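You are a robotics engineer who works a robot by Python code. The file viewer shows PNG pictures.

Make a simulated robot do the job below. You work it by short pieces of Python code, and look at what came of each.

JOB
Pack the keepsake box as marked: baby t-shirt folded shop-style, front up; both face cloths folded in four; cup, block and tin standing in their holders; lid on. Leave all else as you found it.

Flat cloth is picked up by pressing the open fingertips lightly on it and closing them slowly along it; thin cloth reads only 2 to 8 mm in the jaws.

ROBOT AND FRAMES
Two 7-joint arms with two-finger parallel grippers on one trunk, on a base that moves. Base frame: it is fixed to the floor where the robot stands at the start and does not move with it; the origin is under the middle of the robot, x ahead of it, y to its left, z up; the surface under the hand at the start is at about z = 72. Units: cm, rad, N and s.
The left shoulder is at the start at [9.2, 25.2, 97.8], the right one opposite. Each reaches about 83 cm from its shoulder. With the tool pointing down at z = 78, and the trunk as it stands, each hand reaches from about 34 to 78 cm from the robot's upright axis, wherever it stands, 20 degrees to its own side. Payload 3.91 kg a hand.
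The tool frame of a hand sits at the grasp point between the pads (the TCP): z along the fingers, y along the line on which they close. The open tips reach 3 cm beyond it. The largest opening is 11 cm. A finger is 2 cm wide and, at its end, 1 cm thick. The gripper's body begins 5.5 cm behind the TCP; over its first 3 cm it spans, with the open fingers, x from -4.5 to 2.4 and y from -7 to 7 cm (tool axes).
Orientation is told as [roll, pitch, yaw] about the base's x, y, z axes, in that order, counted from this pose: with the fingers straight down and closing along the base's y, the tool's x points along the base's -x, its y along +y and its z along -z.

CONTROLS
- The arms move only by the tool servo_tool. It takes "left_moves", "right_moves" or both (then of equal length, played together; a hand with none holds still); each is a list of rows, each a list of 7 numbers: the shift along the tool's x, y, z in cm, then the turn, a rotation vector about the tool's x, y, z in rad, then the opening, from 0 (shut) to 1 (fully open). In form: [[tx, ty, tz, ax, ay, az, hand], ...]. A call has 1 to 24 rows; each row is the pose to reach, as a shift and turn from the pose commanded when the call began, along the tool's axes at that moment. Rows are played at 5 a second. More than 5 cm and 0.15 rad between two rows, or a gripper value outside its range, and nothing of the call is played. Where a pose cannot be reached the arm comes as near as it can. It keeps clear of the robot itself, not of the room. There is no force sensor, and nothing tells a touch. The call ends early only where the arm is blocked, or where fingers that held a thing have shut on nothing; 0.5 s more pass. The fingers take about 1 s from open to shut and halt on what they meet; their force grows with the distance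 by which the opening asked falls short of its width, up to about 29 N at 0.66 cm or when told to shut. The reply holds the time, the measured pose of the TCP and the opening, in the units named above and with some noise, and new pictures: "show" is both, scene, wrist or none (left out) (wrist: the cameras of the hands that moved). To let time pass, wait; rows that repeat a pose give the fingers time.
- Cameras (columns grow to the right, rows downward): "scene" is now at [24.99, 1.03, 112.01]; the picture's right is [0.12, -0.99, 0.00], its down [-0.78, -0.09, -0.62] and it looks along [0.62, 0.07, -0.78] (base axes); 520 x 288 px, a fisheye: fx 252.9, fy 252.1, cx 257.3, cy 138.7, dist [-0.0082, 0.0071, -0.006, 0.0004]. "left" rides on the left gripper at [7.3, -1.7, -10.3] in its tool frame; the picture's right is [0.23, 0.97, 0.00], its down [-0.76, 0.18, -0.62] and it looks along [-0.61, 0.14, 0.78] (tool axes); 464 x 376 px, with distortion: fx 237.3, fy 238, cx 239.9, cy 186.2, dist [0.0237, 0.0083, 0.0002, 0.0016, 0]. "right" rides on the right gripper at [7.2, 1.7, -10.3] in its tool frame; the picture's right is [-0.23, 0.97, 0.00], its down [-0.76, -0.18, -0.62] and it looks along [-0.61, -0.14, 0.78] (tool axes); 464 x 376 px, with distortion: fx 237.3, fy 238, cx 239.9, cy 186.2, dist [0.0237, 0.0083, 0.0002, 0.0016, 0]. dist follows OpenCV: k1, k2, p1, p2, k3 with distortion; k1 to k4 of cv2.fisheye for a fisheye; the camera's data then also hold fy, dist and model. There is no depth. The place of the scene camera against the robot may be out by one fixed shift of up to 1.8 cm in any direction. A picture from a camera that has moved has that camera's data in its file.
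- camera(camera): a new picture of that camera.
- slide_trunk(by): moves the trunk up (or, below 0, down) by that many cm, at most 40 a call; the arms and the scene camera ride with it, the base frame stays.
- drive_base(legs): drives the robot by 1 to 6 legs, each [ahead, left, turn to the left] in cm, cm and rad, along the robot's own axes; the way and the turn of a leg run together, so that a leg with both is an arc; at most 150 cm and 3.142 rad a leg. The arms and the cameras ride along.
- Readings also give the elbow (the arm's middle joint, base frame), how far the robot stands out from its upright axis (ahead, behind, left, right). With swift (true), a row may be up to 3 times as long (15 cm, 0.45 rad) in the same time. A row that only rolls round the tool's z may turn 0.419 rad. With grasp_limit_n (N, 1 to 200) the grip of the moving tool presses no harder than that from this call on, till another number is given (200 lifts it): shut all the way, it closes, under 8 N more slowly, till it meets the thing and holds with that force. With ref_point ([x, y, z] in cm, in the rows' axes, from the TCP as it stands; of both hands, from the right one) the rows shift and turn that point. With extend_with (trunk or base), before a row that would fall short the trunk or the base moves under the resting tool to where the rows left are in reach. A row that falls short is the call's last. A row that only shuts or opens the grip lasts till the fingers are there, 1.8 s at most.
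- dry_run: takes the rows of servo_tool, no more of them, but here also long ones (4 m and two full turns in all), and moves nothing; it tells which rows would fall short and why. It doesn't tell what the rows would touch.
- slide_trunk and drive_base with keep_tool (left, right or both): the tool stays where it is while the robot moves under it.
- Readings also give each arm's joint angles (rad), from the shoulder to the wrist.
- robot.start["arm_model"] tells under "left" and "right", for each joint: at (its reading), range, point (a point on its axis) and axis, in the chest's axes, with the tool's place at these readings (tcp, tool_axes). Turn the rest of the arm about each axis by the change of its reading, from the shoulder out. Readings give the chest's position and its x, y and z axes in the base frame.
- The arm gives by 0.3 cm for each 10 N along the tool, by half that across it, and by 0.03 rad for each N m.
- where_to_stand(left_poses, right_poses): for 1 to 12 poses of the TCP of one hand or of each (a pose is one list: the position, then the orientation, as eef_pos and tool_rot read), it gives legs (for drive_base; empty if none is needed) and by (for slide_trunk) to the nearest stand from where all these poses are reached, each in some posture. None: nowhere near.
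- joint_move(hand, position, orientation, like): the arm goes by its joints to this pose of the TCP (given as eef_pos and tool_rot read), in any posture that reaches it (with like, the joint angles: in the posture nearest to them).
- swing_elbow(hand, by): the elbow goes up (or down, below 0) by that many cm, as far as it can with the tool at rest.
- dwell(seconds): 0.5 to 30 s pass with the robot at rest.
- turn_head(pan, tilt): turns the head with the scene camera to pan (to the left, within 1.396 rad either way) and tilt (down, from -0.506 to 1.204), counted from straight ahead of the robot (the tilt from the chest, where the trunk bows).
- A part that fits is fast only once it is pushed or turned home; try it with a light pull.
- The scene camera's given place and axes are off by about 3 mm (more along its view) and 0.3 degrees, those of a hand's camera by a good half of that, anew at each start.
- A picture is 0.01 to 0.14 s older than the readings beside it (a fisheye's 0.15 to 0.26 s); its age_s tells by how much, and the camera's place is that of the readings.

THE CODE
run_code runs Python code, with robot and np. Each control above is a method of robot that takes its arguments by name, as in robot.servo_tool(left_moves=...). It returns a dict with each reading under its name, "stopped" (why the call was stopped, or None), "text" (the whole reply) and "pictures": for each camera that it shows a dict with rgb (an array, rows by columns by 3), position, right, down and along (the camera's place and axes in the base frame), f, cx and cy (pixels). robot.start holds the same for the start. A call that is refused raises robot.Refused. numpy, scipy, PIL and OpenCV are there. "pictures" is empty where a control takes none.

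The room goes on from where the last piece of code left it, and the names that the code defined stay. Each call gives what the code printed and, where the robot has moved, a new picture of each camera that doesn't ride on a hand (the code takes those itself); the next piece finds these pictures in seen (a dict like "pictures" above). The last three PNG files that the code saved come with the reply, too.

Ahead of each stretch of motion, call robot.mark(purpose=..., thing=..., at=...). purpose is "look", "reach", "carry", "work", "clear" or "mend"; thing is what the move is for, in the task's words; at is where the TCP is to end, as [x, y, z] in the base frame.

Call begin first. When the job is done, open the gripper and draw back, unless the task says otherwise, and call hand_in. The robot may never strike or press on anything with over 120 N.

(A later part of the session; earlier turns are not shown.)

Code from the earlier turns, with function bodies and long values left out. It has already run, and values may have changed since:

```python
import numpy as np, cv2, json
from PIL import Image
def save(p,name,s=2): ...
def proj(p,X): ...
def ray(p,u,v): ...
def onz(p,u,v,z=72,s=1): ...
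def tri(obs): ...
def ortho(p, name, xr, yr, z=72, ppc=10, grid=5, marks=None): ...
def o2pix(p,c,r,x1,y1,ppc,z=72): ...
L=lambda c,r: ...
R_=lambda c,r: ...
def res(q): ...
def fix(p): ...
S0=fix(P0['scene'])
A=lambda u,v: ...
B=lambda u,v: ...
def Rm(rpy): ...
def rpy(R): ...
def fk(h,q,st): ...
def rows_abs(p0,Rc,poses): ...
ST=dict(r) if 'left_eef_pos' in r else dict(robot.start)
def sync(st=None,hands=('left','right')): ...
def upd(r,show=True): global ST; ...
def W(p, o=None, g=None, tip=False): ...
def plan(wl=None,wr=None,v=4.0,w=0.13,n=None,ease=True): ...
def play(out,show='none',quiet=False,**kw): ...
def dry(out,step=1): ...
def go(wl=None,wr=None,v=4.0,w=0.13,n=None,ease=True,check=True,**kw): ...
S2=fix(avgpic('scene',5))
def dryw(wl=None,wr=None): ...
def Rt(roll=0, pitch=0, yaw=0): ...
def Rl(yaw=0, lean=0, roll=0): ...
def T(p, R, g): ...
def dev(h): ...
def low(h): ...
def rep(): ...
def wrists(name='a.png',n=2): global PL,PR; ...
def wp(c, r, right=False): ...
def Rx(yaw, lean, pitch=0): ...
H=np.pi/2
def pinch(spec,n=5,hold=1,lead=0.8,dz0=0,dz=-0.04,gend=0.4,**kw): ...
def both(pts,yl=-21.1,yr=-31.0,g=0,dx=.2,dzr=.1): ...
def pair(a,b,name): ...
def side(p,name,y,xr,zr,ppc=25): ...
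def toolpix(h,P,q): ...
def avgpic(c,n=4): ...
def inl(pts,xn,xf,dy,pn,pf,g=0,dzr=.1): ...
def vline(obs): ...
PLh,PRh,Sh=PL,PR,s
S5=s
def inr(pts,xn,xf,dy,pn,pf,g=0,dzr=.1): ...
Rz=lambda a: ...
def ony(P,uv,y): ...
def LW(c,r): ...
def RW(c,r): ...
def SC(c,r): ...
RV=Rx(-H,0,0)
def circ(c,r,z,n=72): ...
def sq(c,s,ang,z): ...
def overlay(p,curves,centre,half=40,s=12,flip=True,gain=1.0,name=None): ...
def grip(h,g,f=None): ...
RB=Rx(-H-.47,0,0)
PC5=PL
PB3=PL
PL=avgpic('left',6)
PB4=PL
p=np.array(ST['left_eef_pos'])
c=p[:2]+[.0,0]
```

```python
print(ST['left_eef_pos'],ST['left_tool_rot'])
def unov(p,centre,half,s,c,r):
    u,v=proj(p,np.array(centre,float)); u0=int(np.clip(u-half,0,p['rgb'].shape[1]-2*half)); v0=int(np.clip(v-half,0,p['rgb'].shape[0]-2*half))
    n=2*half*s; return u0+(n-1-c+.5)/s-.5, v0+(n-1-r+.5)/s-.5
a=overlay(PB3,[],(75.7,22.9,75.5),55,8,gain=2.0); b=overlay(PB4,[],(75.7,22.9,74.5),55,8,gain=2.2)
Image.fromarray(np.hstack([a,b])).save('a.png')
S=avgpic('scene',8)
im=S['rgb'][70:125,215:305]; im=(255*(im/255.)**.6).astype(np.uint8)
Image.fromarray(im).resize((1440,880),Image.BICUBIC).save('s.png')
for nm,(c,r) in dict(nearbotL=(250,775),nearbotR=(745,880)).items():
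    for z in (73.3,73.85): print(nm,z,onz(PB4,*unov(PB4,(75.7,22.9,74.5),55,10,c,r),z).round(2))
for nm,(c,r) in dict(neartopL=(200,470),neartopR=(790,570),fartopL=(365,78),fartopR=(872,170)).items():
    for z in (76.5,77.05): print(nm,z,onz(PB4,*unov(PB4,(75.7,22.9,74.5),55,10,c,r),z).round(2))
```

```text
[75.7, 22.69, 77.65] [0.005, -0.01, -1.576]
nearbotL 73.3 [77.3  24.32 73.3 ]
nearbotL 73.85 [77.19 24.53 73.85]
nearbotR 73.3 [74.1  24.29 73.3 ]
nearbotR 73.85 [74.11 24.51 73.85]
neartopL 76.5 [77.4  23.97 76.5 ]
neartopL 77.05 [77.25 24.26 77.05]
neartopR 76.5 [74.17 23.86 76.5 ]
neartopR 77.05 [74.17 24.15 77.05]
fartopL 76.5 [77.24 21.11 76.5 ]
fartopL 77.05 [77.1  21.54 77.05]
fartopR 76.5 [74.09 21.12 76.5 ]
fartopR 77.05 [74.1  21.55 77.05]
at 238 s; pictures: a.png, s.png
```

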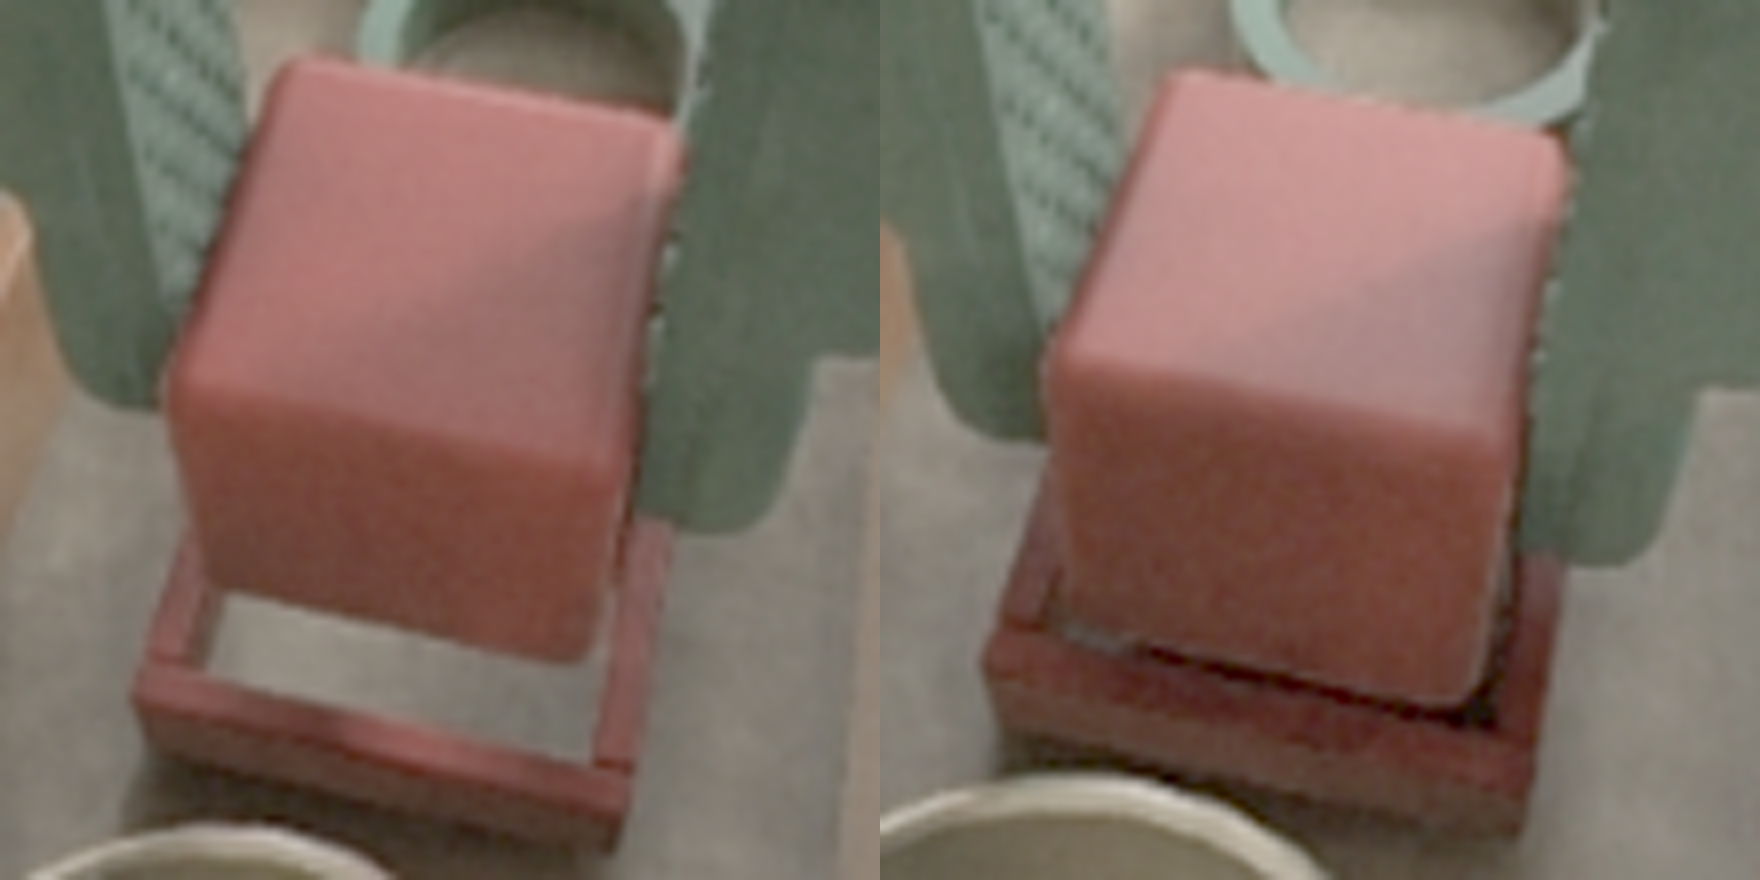

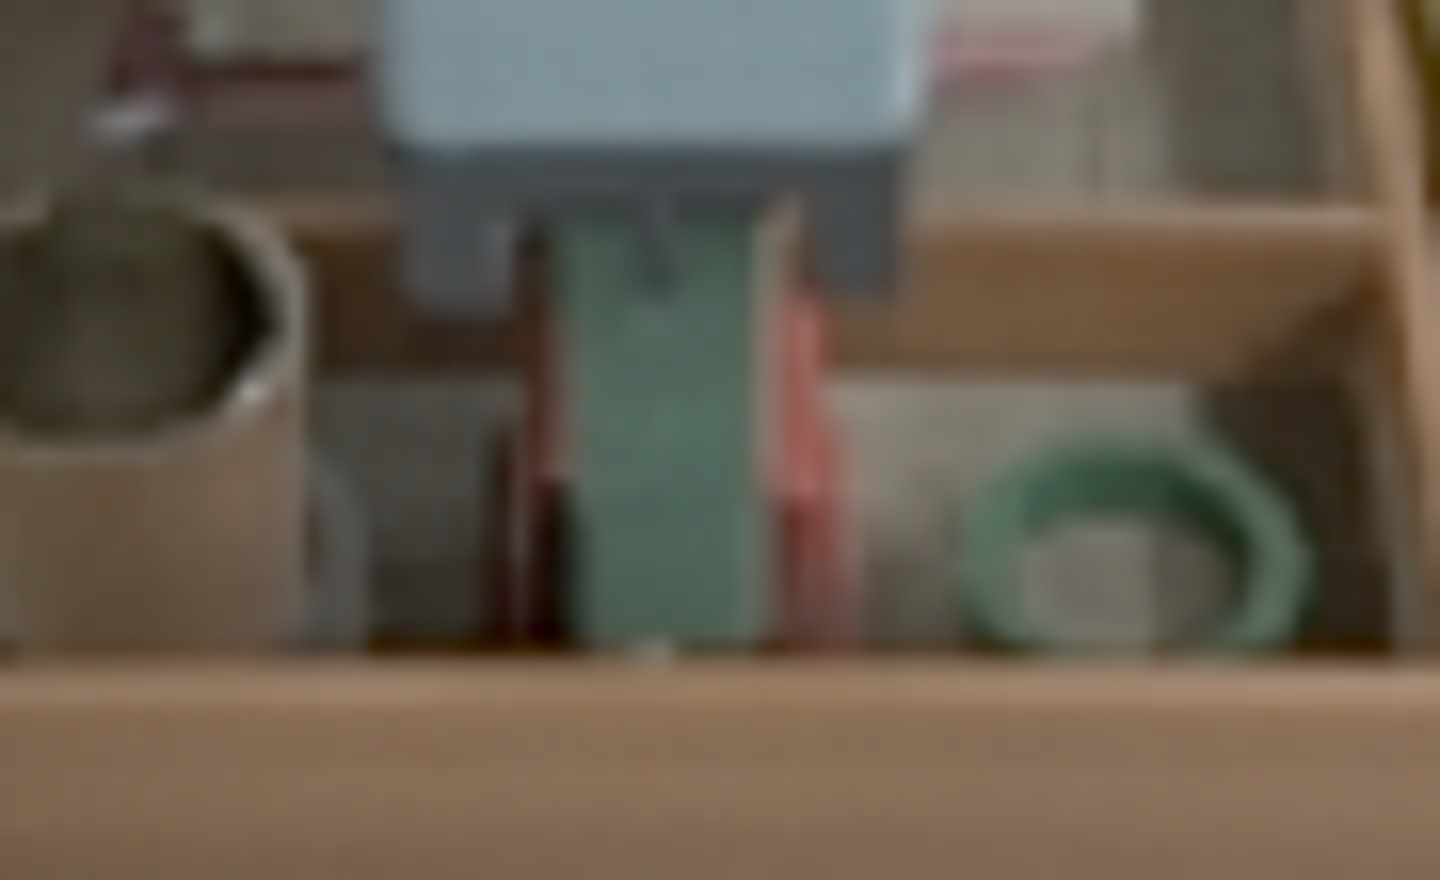

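```python
robot.mark(purpose="mend",thing="block",at=[75.7,23.3,78.8])
RB2=Rt(-.16,0,-H)
go([W([75.75,22.86,78.0],RV,0),W([75.75,23.24,78.75],RB2,0)],None,v=[.6,.5],w=.08,quiet=True)
rep(); print(ST['left_eef_pos'],ST['left_tool_rot'])
PL=avgpic('left',8); PB5=PL
p=np.array(ST['left_eef_pos'])
c=p+[0,-.516,-2.885]; print(c)
overlay(PL,[sq(c,3.2,0,c[2]+1.6),sq(c,3.2,0,c[2]-1.6),sq((75.7,22.92),3.5,0,73.85),sq((75.7,22.92),4.2,0,73.85)],(75.7,22.9,75),55,10,gain=2,name='b.png');
overlay(PL,[],(75.7,22.9,75),55,10,gain=2,name='a.png');
```

```text
5 rows: every row is in reach
left dev [-0.05  0.09  0.12] low tip [75.71 22.84 75.74] w 3.24
right dev [-0.07  0.07 -0.01] low tip [ 59.14 -15.43  83.85] w 2.03
[75.7, 23.33, 78.87] [0.003, -0.164, -1.569]
[75.7   22.814 75.985]
at 239 s; pictures: scene, b.png, a.png
```

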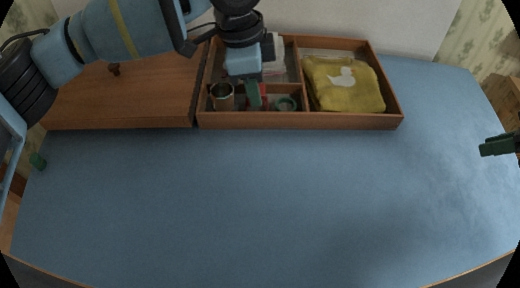

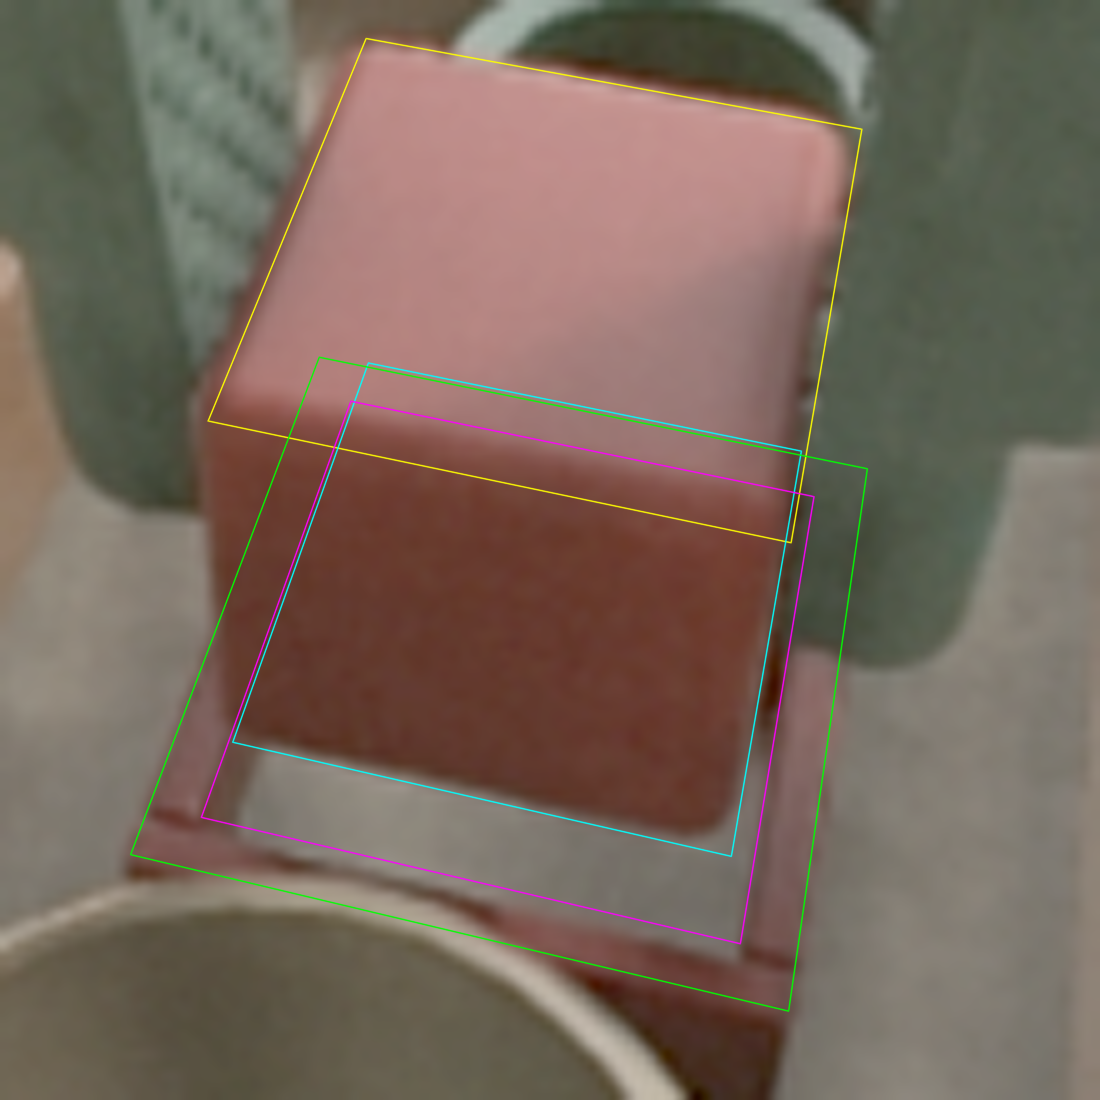

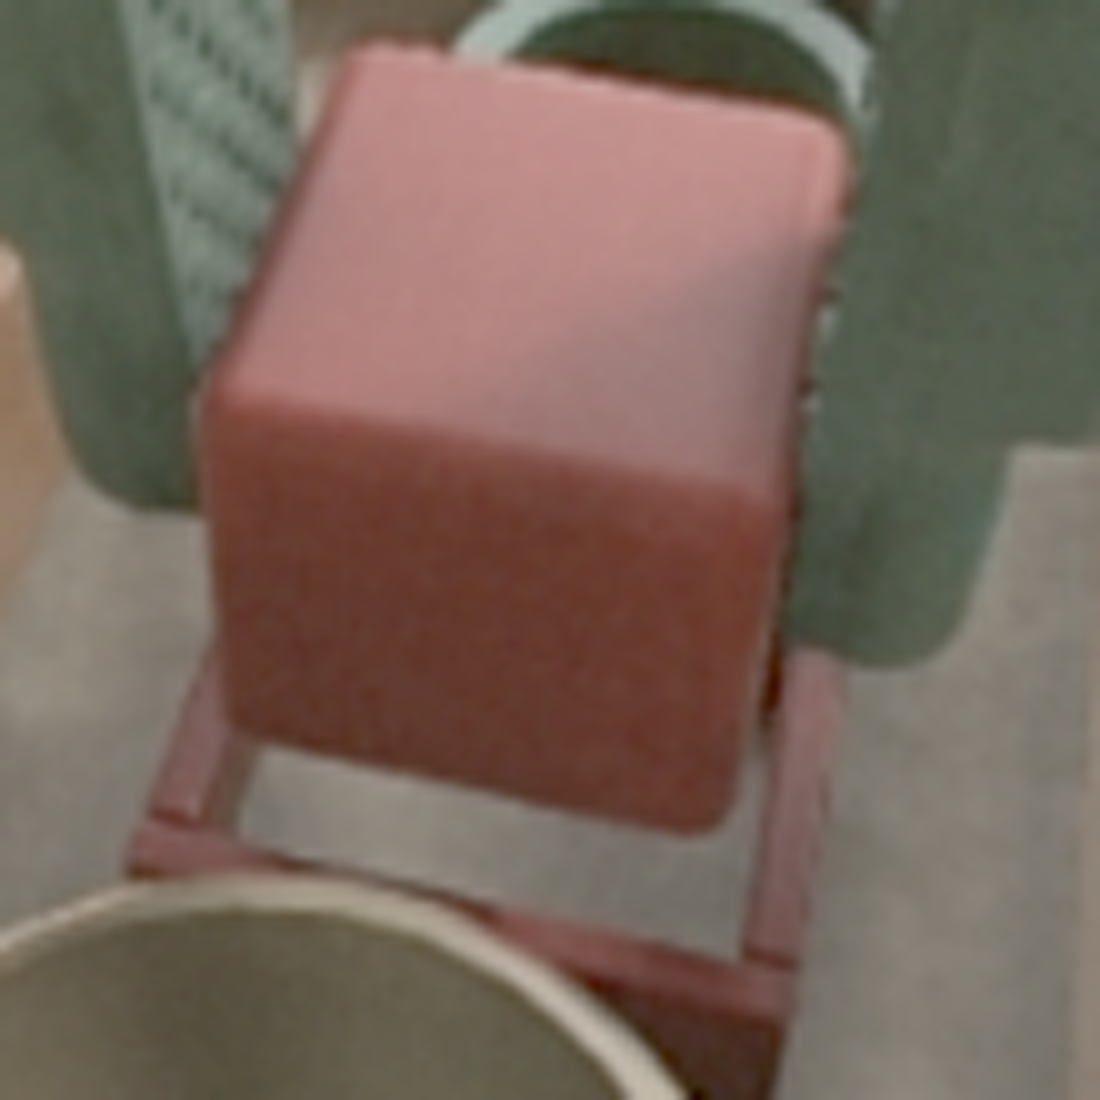

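```python
robot.mark(purpose="carry",thing="block",at=[75.7,23.2,77.0])
go([W([75.72,23.13,78.3],RB2,0),W([75.72,23.13,77.35],RB2,0)],None,v=[.4,.35],quiet=True)
rep()
if dev('left')[2]<.17:
    go([W([75.72,23.13,76.95],RB2,0)],None,v=.3,quiet=True); rep()
PL=avgpic('left',8); PB6=PL
p=np.array(ST['left_eef_pos'])
c=p+[0.05,-.516,-2.885]; print(c)
overlay(PL,[sq(c,3.2,0,c[2]+1.6),sq(c,3.2,0,c[2]-1.6),sq((75.72,22.73),3.55,0,73.45),sq((75.72,22.73),4.3,0,73.45)],(75.7,22.9,74.5),55,10,gain=2,name='b.png');
```

```text
5 rows: every row is in reach
left dev [0.   0.09 0.08] low tip [75.73 22.74 74.3 ] w 3.24
right dev [-0.06  0.06 -0.02] low tip [ 59.15 -15.44  83.84] w 2.03
3 rows: every row is in reach
left dev [0.02 0.05 0.07] low tip [75.75 22.7  73.89] w 3.24
right dev [-0.07  0.06 -0.02] low tip [ 59.14 -15.44  83.84] w 2.03
[75.79  22.664 74.135]
at 242 s; pictures: scene, b.png
```

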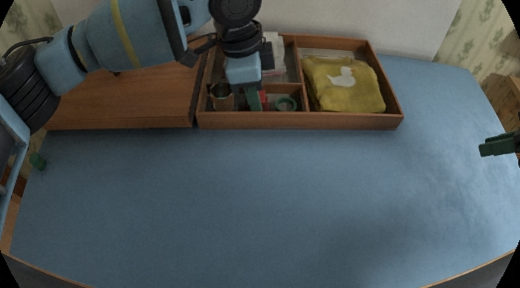

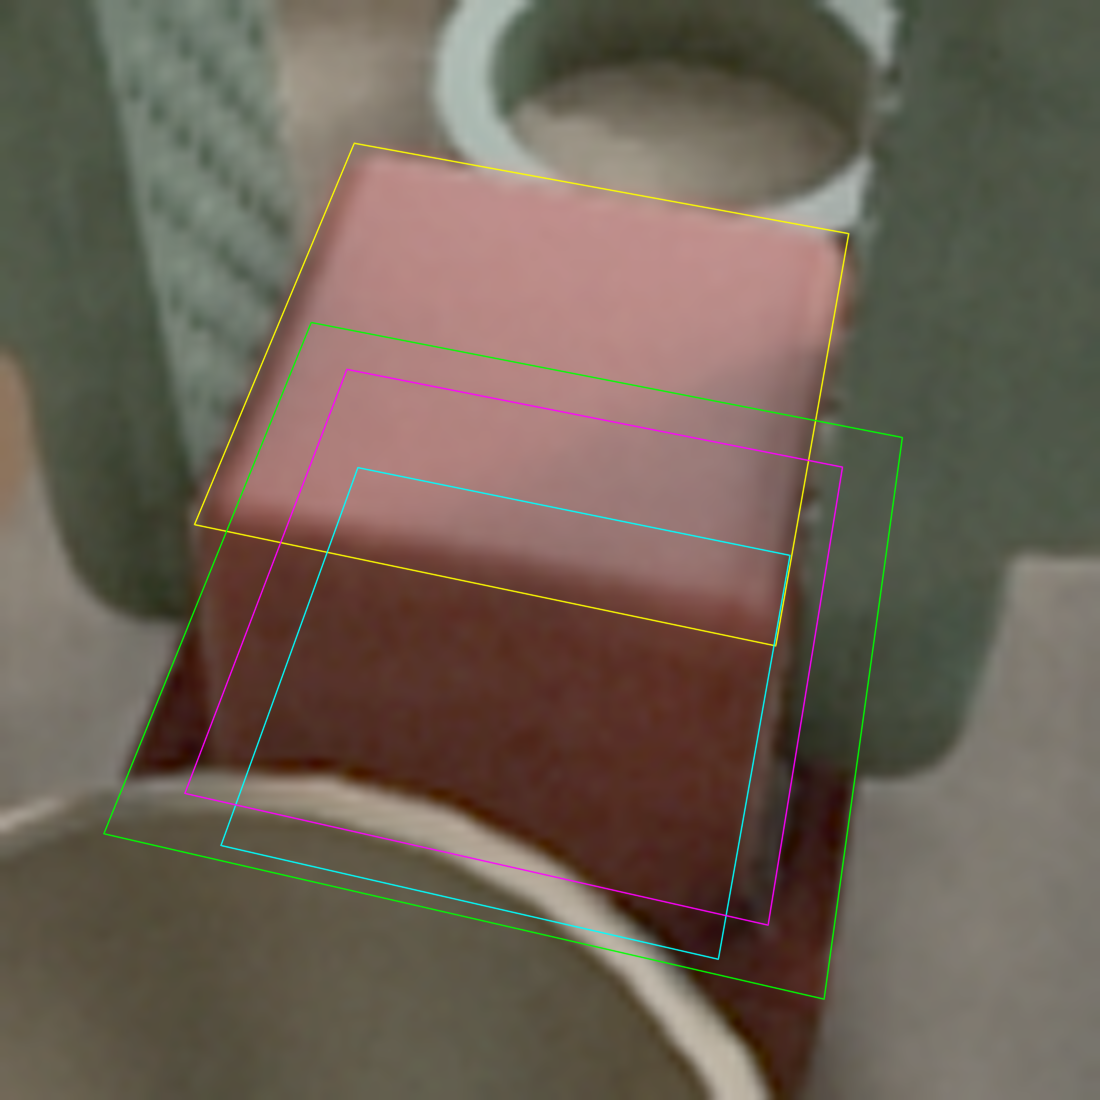

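```python
robot.mark(purpose="clear",thing="block",at=[75.7,23.2,83])
grip('left',4.1)
go([W([75.72,23.15,79.5],RB2,4.1),W([75.5,23.3,82.6],Rt(-.05,0,-H),4.3)],None,v=[1.5,2],quiet=True)
PL=avgpic('left',6); PB7=PL
robot.mark(purpose="reach",thing="tin",at=[62,70.9,76.1])
go([W([71,32,85],RV,4.8),W([62.8,68,83],RV,5),W([62.0,70.82,80.3],RV,5)],None,v=[3.5,4.5,2])
PL=avgpic('left',5); PT1=PL
Image.fromarray(PB7['rgb'][::-1,::-1]).resize((1392,1128),Image.BICUBIC).save('a.png')
overlay(PL,[circ((61.95,70.9),1.45,75.1),circ((61.95,70.9),1.42,71.8)],(62,70.9,73.5),50,10,gain=1.3,name='b.png');
```

```text
grip 4.13 None
5 rows: every row is in reach
16 rows: every row is in reach
t 247.1 stopped None
  left [61.96, 70.96, 80.31] [0.003, -0.002, -1.571] w 4.84 q [2.115, 1.532, -1.431, 1.96, 1.585, -1.607, -1.141] el [32.69, 81.01, 98.0]
  right [57.93, -15.94, 86.98] [-0.004, -0.454, 0.403] w 2.03 q [2.608, 1.758, -1.682, 2.424, -1.536, 1.37, -2.859] el [25.4, -35.7, 96.51]
  ["left joints allow a turn about the tool's z of: [1.745, -4.014]", 'robot x, y, heading: [18.95, 22.74, 0.002]', 'chest position: [26.77, 22.71, 99.25]']
at 247 s; pictures: scene, a.png, b.png
```

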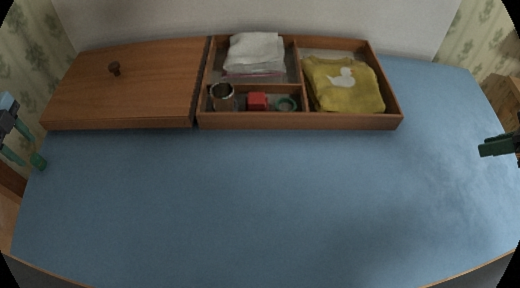

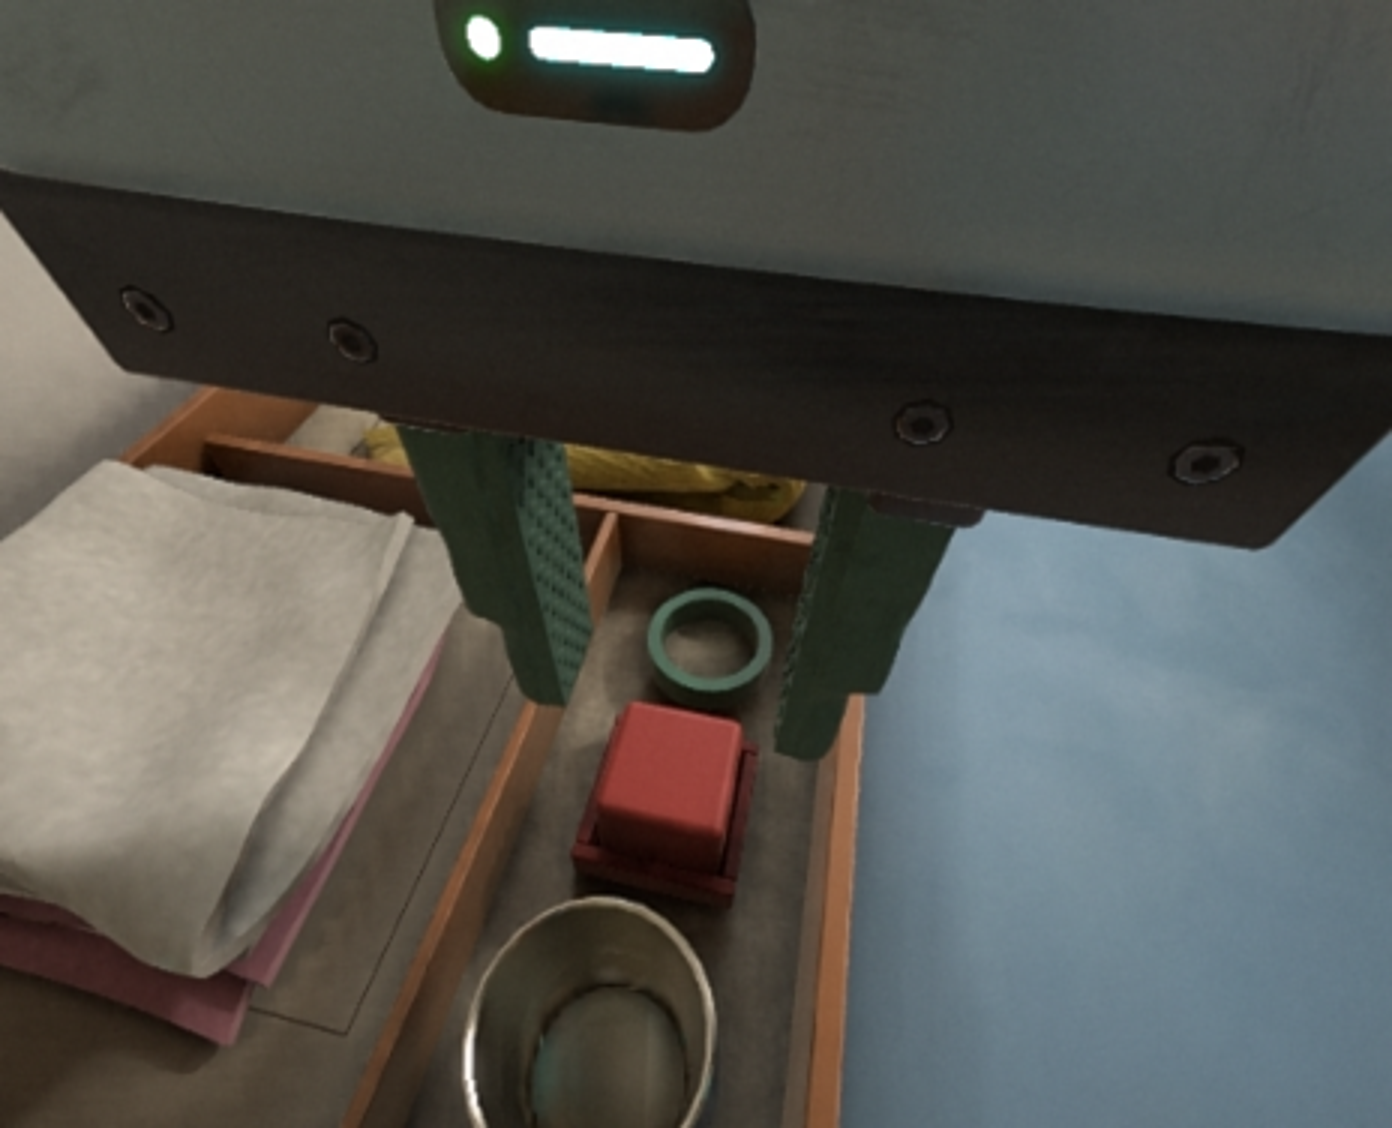

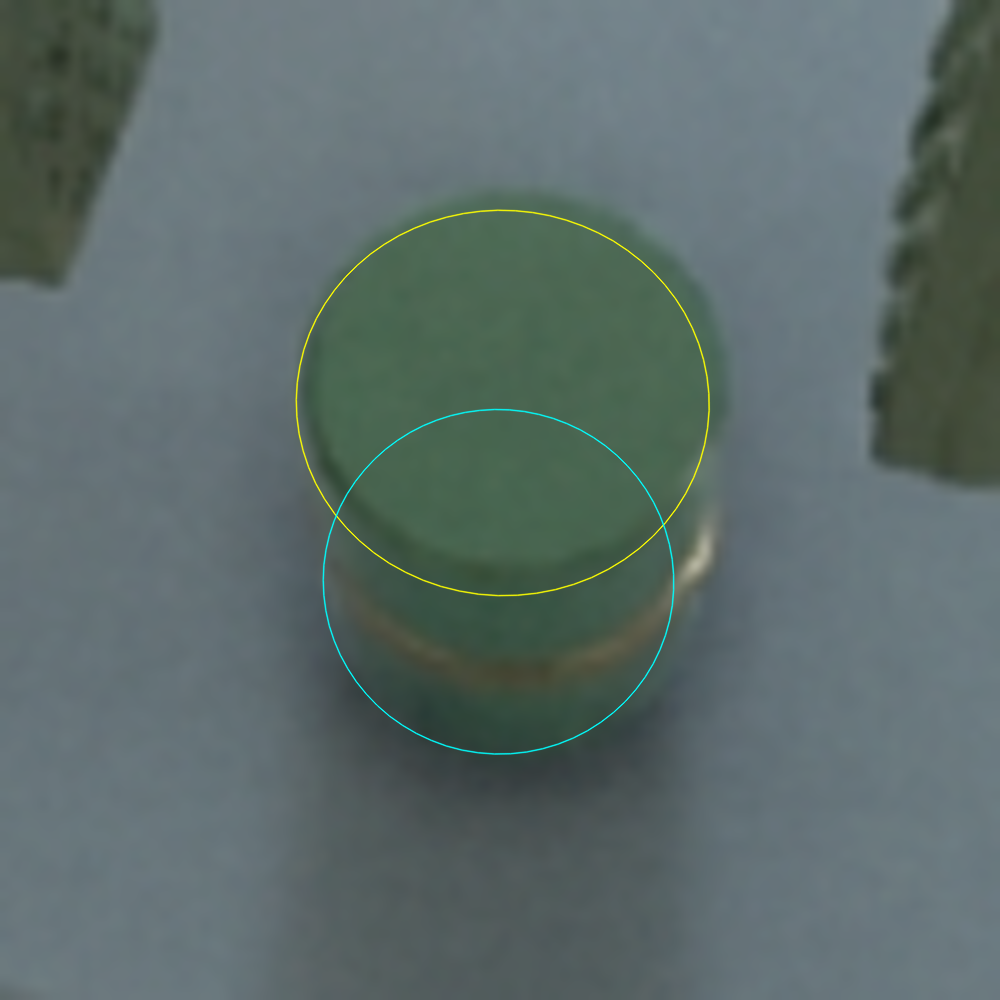

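```python
go([W([61.9,70.75,78.2],RV,4.8),W([61.9,70.75,76.15],RV,4.5)],None,v=[1.5,1.2],quiet=True)
grip('left',0,10)
rep()
PL=avgpic('left',6); PT2=PL
p=np.array(ST['left_eef_pos']); pT=p.copy()
overlay(PL,[circ(p,1.47,75.3),circ(p,1.42,71.8)],(62,70.9,73.5),50,10,gain=1.3,name='b.png');
ims=[overlay(q,[circ((75.7,17.25),1.6,73.5),circ((75.7,17.25),2.05,73.5),circ((75.7,17.25),1.6,72.45)],(75.7,17.3,73.5),30,9,gain=1.5) for q in (PC5,PB7,PB6)]
Image.fromarray(np.hstack(ims)).save('a.png')
```

```text
5 rows: every row is in reach
grip 2.92 None
left dev [-0.06  0.06  0.02] low tip [61.85 70.8  73.16] w 2.92
right dev [-0.07  0.06 -0.02] low tip [ 59.14 -15.44  83.84] w 2.03
at 250 s; pictures: scene, b.png, a.png
```

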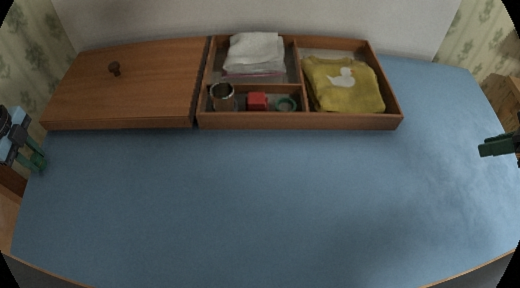

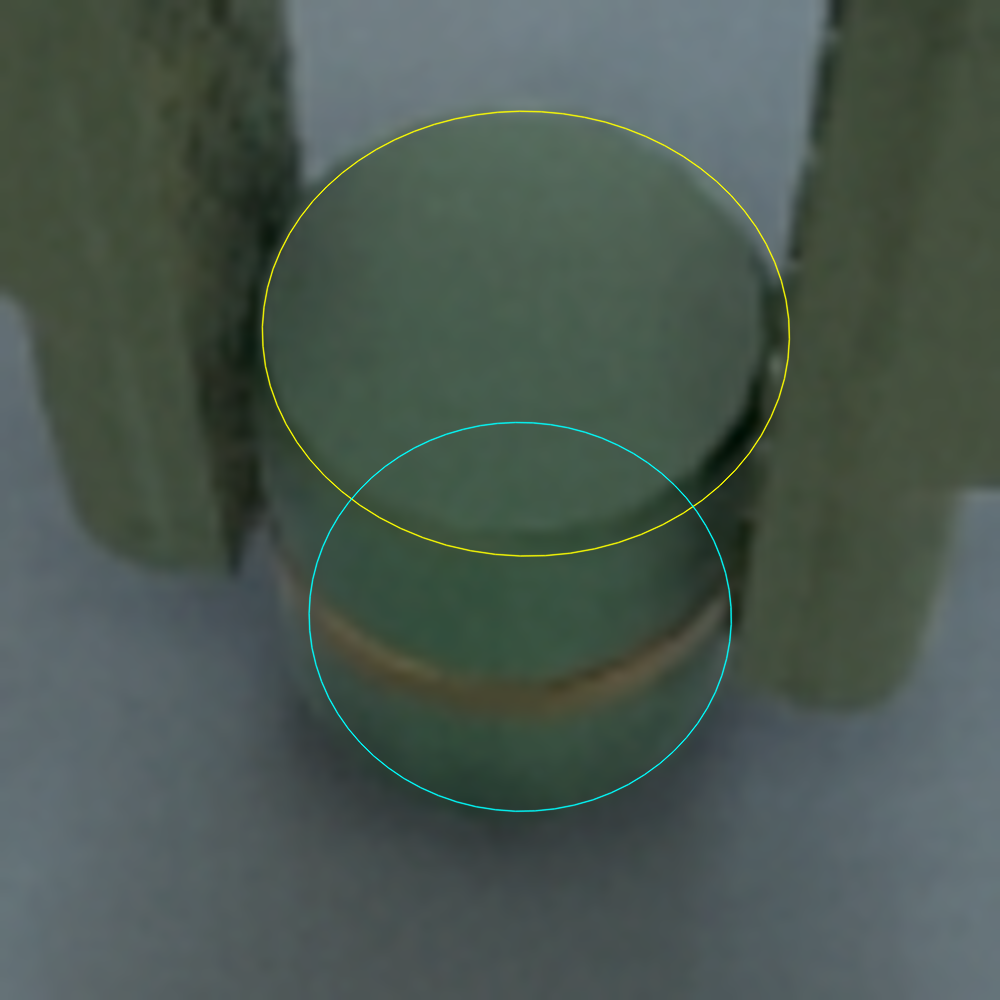

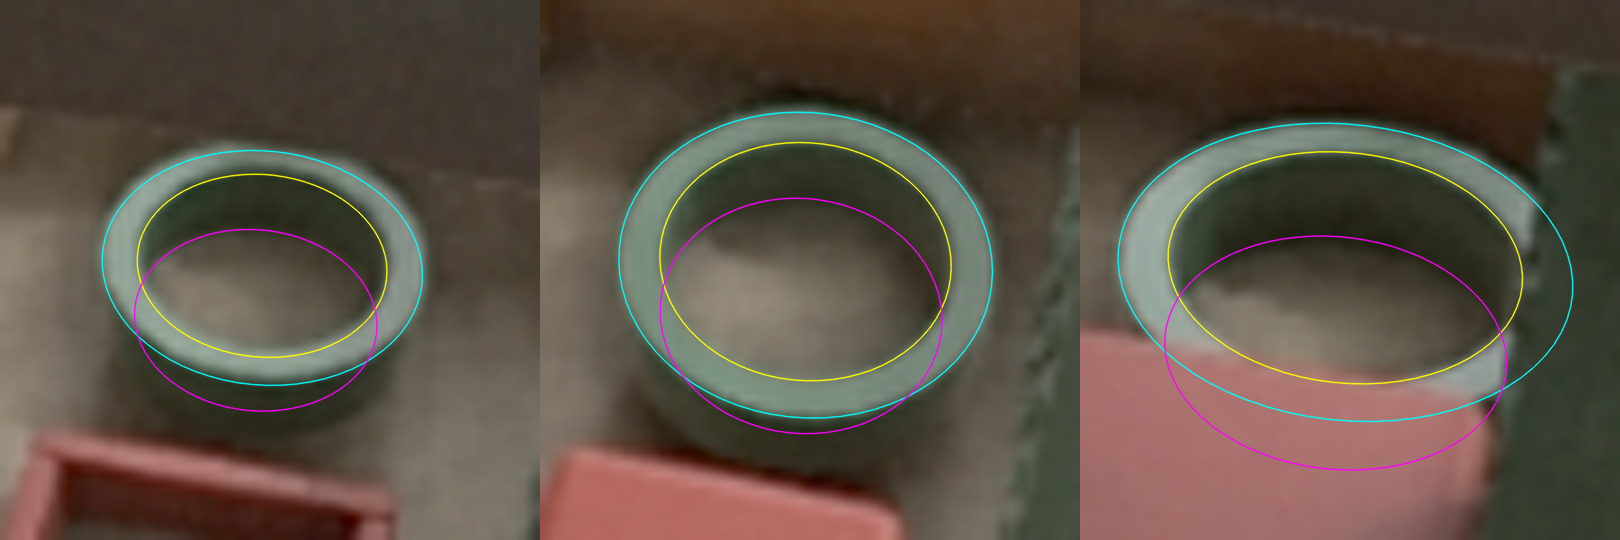

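```python
robot.mark(purpose="carry",thing="tin",at=[75.65,17.2,76.8])
go([W([62.1,69.8,80],RV,0),W([63.8,58,83.3],RV,0),W([73,21,83.6],RV,0),W([75.68,17.14,81.8],RV,0),W([75.68,17.14,78.8],RV,0)],None,v=[2,3.5,4.6,2.2,1.3])
rep()
PL=avgpic('left',8); PT3=PL
p=np.array(ST['left_eef_pos']); c=p+[.07,0,0]
overlay(PL,[circ(c,1.47,p[2]-.87),circ(c,1.42,p[2]-4.37),circ((75.69,17.22),1.63,73.5),circ((75.69,17.22),2.07,73.5)],(75.7,17.2,75),50,10,gain=1.8,name='b.png');
```

```text
22 rows: every row is in reach
t 255.0 stopped None
  left [75.65, 17.24, 78.88] [-0.003, 0.0, -1.569] w 2.92 q [2.208, -0.002, -1.56, 1.194, 1.564, -1.58, -0.372] el [61.71, 44.79, 97.71]
  right [57.93, -15.94, 86.97] [-0.003, -0.452, 0.403] w 2.03 q [2.611, 1.758, -1.679, 2.423, -1.532, 1.375, -2.857] el [25.4, -35.81, 96.29]
  ["left joints allow a turn about the tool's z of: [2.618, -3.316]", 'robot x, y, heading: [18.95, 22.74, 0.002]', 'chest position: [26.8, 22.69, 99.07]']
left dev [-0.03  0.1   0.08] low tip [75.64 17.24 75.87] w 2.92
right dev [-0.07  0.06 -0.03] low tip [ 59.14 -15.43  83.83] w 2.03
at 255 s; pictures: scene, b.png
```

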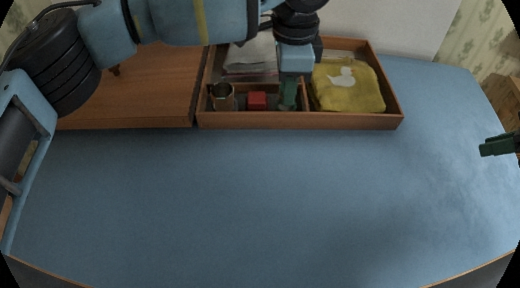

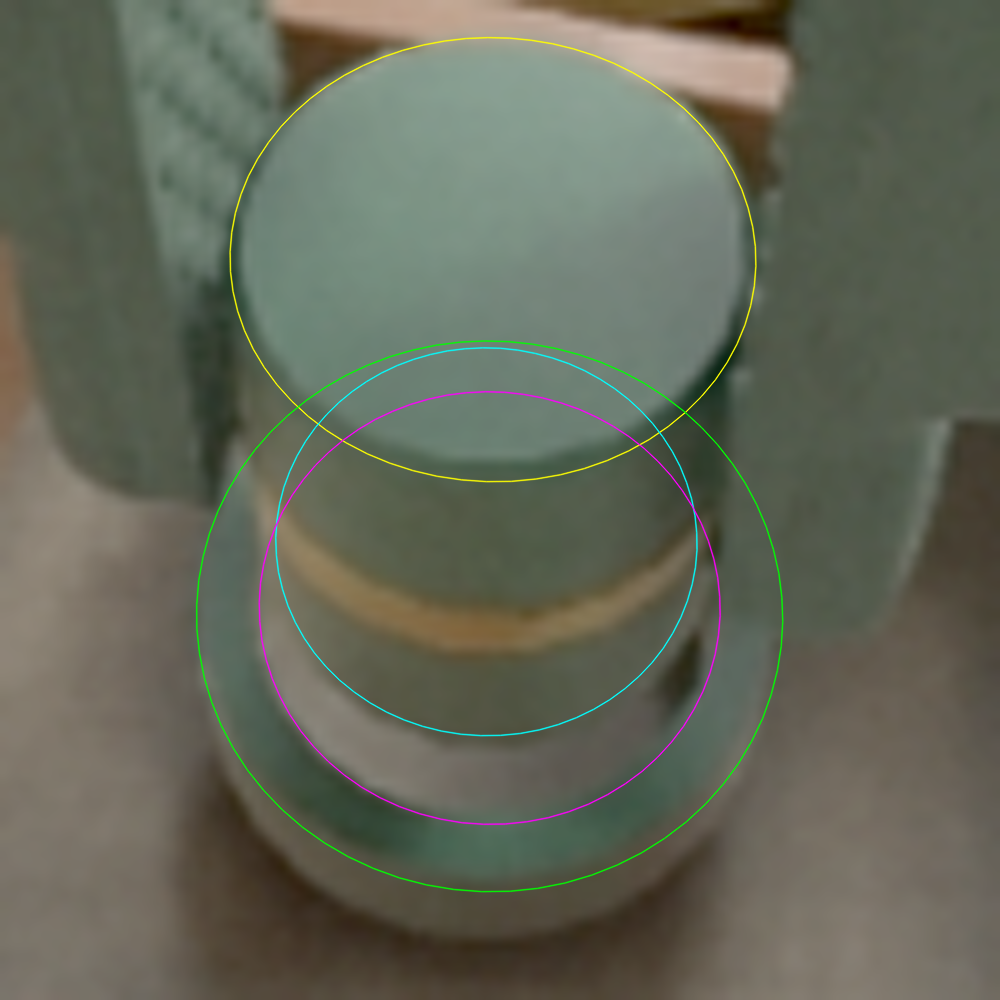

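```python
go([W([75.68,17.01,78.2],RV,0),W([75.68,17.01,77.3],RV,0)],None,v=[.4,.35],quiet=True)
rep()
if dev('left')[2]<.17:
    go([W([75.68,17.01,76.72],RV,0)],None,v=.35,quiet=True); rep()
PL=avgpic('left',8); PT4=PL
p=np.array(ST['left_eef_pos']); c=p+[.07,0,0]
overlay(PL,[circ(c,1.47,p[2]-.87),circ(c,1.42,p[2]-4.37),circ((75.71,17.16),1.63,73.5),circ((75.71,17.16),2.07,73.5)],(75.7,17.2,74.3),50,10,gain=1.8,name='b.png');
S=avgpic('scene',6)
```

```text
6 rows: every row is in reach
left dev [-0.03  0.09  0.06] low tip [75.64 17.09 74.35] w 2.92
right dev [-0.06  0.06 -0.02] low tip [ 59.15 -15.43  83.84] w 2.03
3 rows: every row is in reach
left dev [-0.04  0.07  0.11] low tip [75.63 17.07 73.82] w 2.92
right dev [-0.06  0.06 -0.02] low tip [ 59.15 -15.43  83.84] w 2.03
at 257 s; pictures: scene, b.png
```

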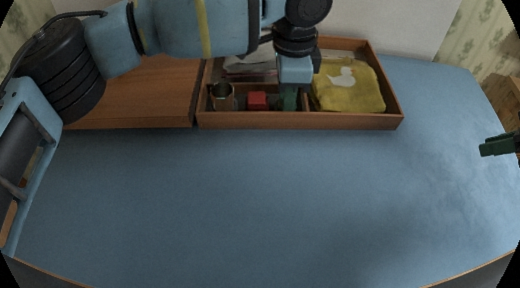

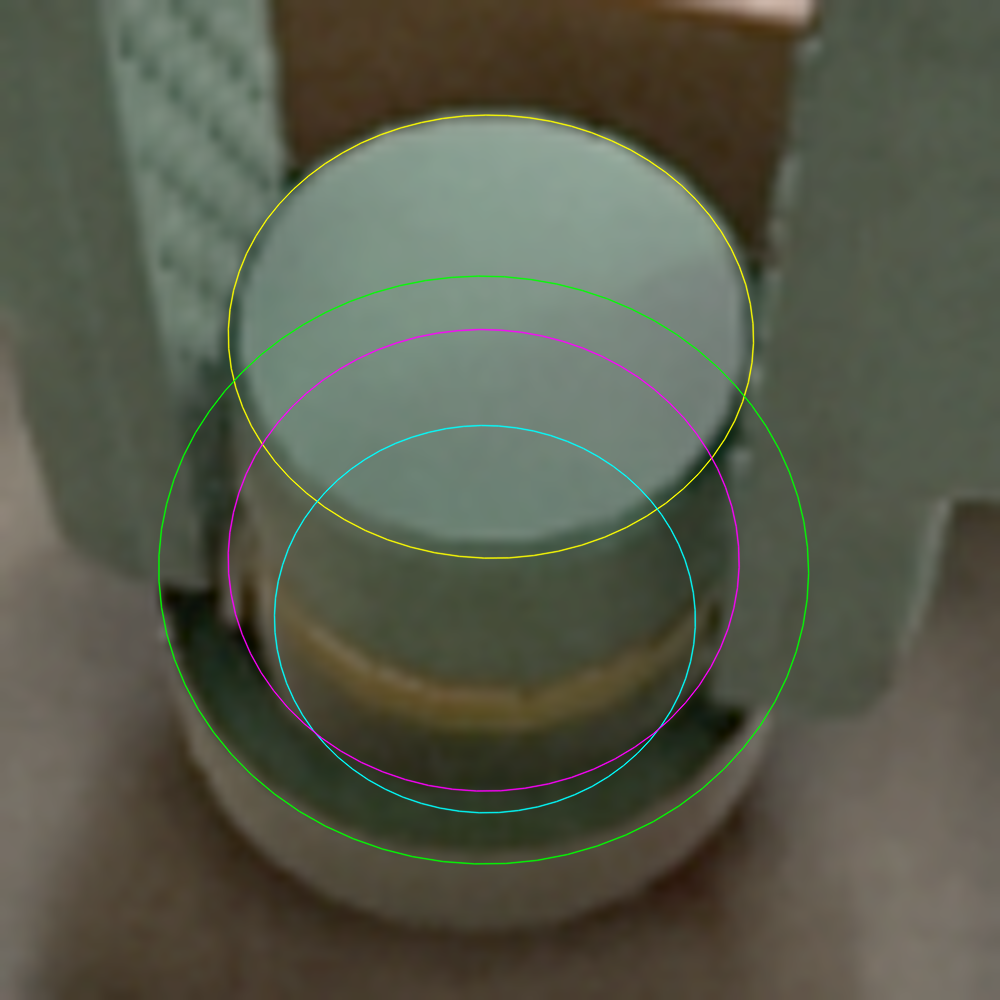

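```python
St=PT1 if False else None
names=[k for k,v in globals().items() if isinstance(v,dict) and 'rgb' in v and 'position' in v]
for k in names:
    q=globals()[k]; uv=proj(q,np.array([85,55,78.])); d=(np.array([85,55,78.])-q['position'])
    if d@q['along']>0 and 0<uv[0]<q['rgb'].shape[1] and 0<uv[1]<q['rgb'].shape[0]: print(k,q['position'].round(1),uv.round(0),q['rgb'].shape)
print(list(seen['scene'].keys()))
PR=avgpic('right',6)
Image.fromarray(PR['rgb'][::-1,::-1]).resize((1392,1128),Image.BICUBIC).save('a.png')
```

```text
v [ 33.8  41.9 106.8] [244. 288.] (376, 464, 3)
S [ 43.8  22.2 109.8] [113.  67.] (288, 520, 3)
S0 [ 25.2   0.6 110.4] [109.  41.] (288, 520, 3)
S2 [ 36.8 -26.1 109.7] [12. 73.] (288, 520, 3)
s [ 43.8  22.2 109.8] [113.  66.] (288, 520, 3)
S3 [ 36.8 -26.1 109.7] [12. 73.] (288, 520, 3)
Sh [ 44.5  22.6 109.6] [114.  67.] (288, 520, 3)
S5 [ 29.6  33.7 109.8] [174.  27.] (288, 520, 3)
PT1 [60.5 78.2 90.6] [405. 311.] (376, 464, 3)
PT2 [60.4 78.  86.4] [432. 355.] (376, 464, 3)
['position', 'right', 'down', 'along', 'f', 'cx', 'cy', 'fy', 'dist', 'model', 'age_s', 'rgb']
at 257 s; pictures: a.png
```

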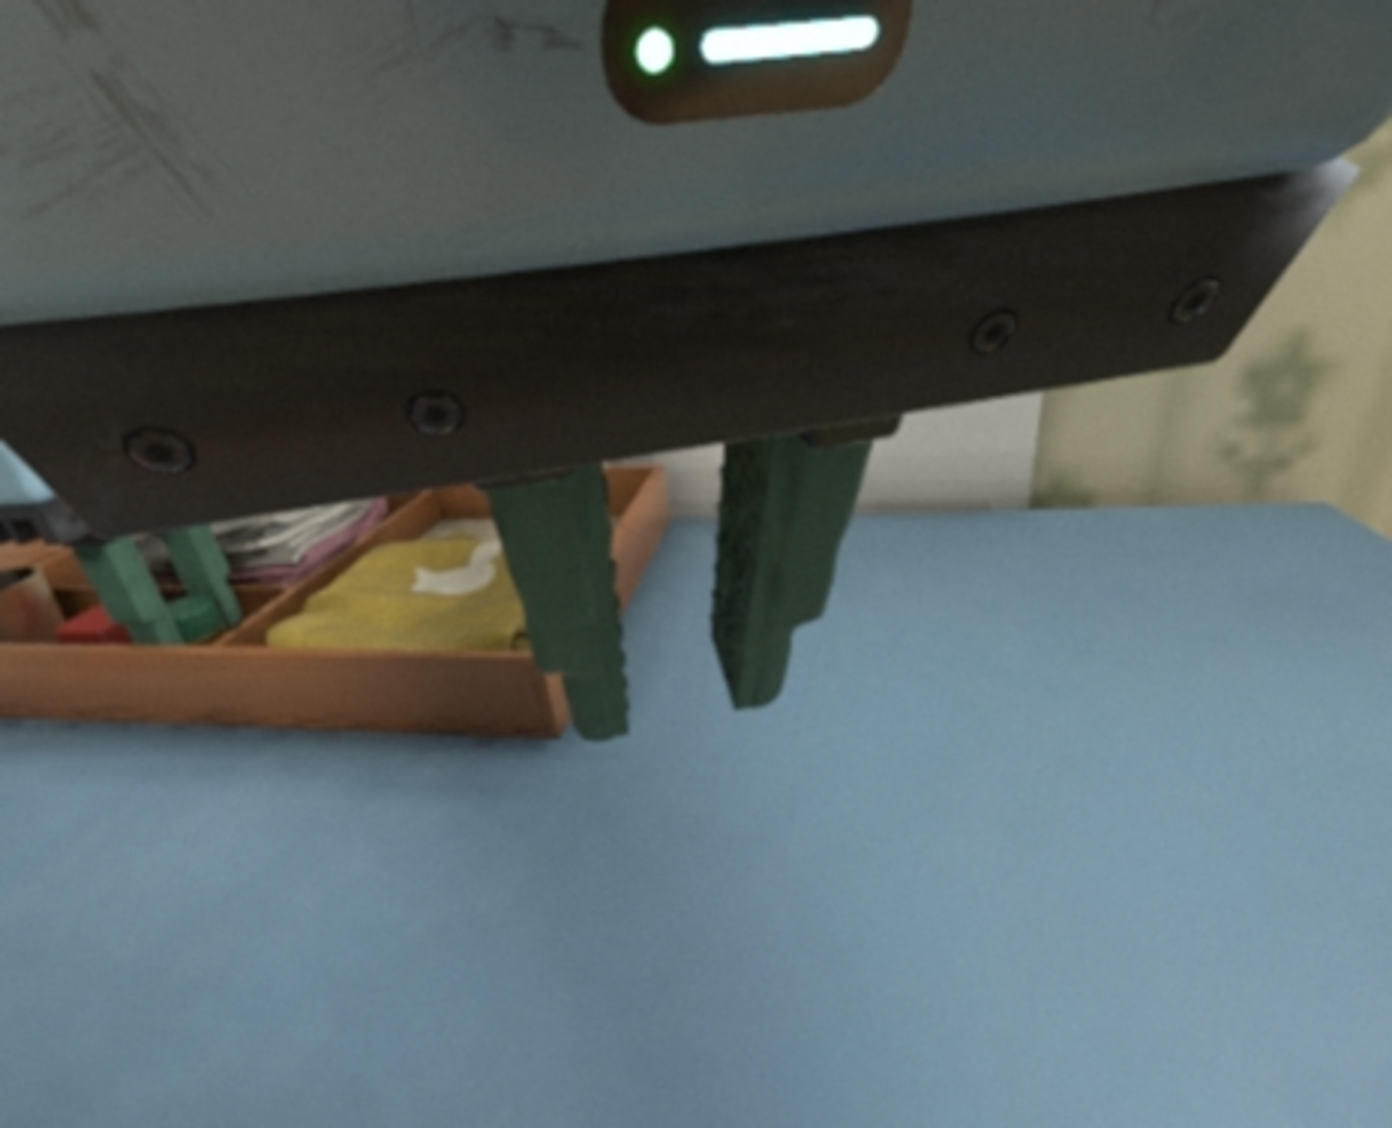

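```python
K0=(85,55,77.5)
ims=[overlay(q,[circ((84.3,54.6),1.0,75.5),circ((84.3,54.6),1.5,79)],K0,14,14,flip=False,gain=1.6) for q in (S0,S2,Sh,S5)]
Image.fromarray(np.hstack(ims)).save('a.png')
Image.fromarray(PT1['rgb'][::-1,::-1]).resize((1392,1128),Image.BICUBIC).save('b.png')
def rect(x0,x1,y0,y1,z,n=30):
    c=[(x0,y0),(x1,y0),(x1,y1),(x0,y1),(x0,y0)]; return np.vstack([np.linspace([*c[i],z],[*c[i+1],z],n) for i in range(4)])
ortho(Sh,'s.png',(66,102),(28,80),75.5,25,2);
```

```text
at 257 s; pictures: a.png, b.png, s.png
```

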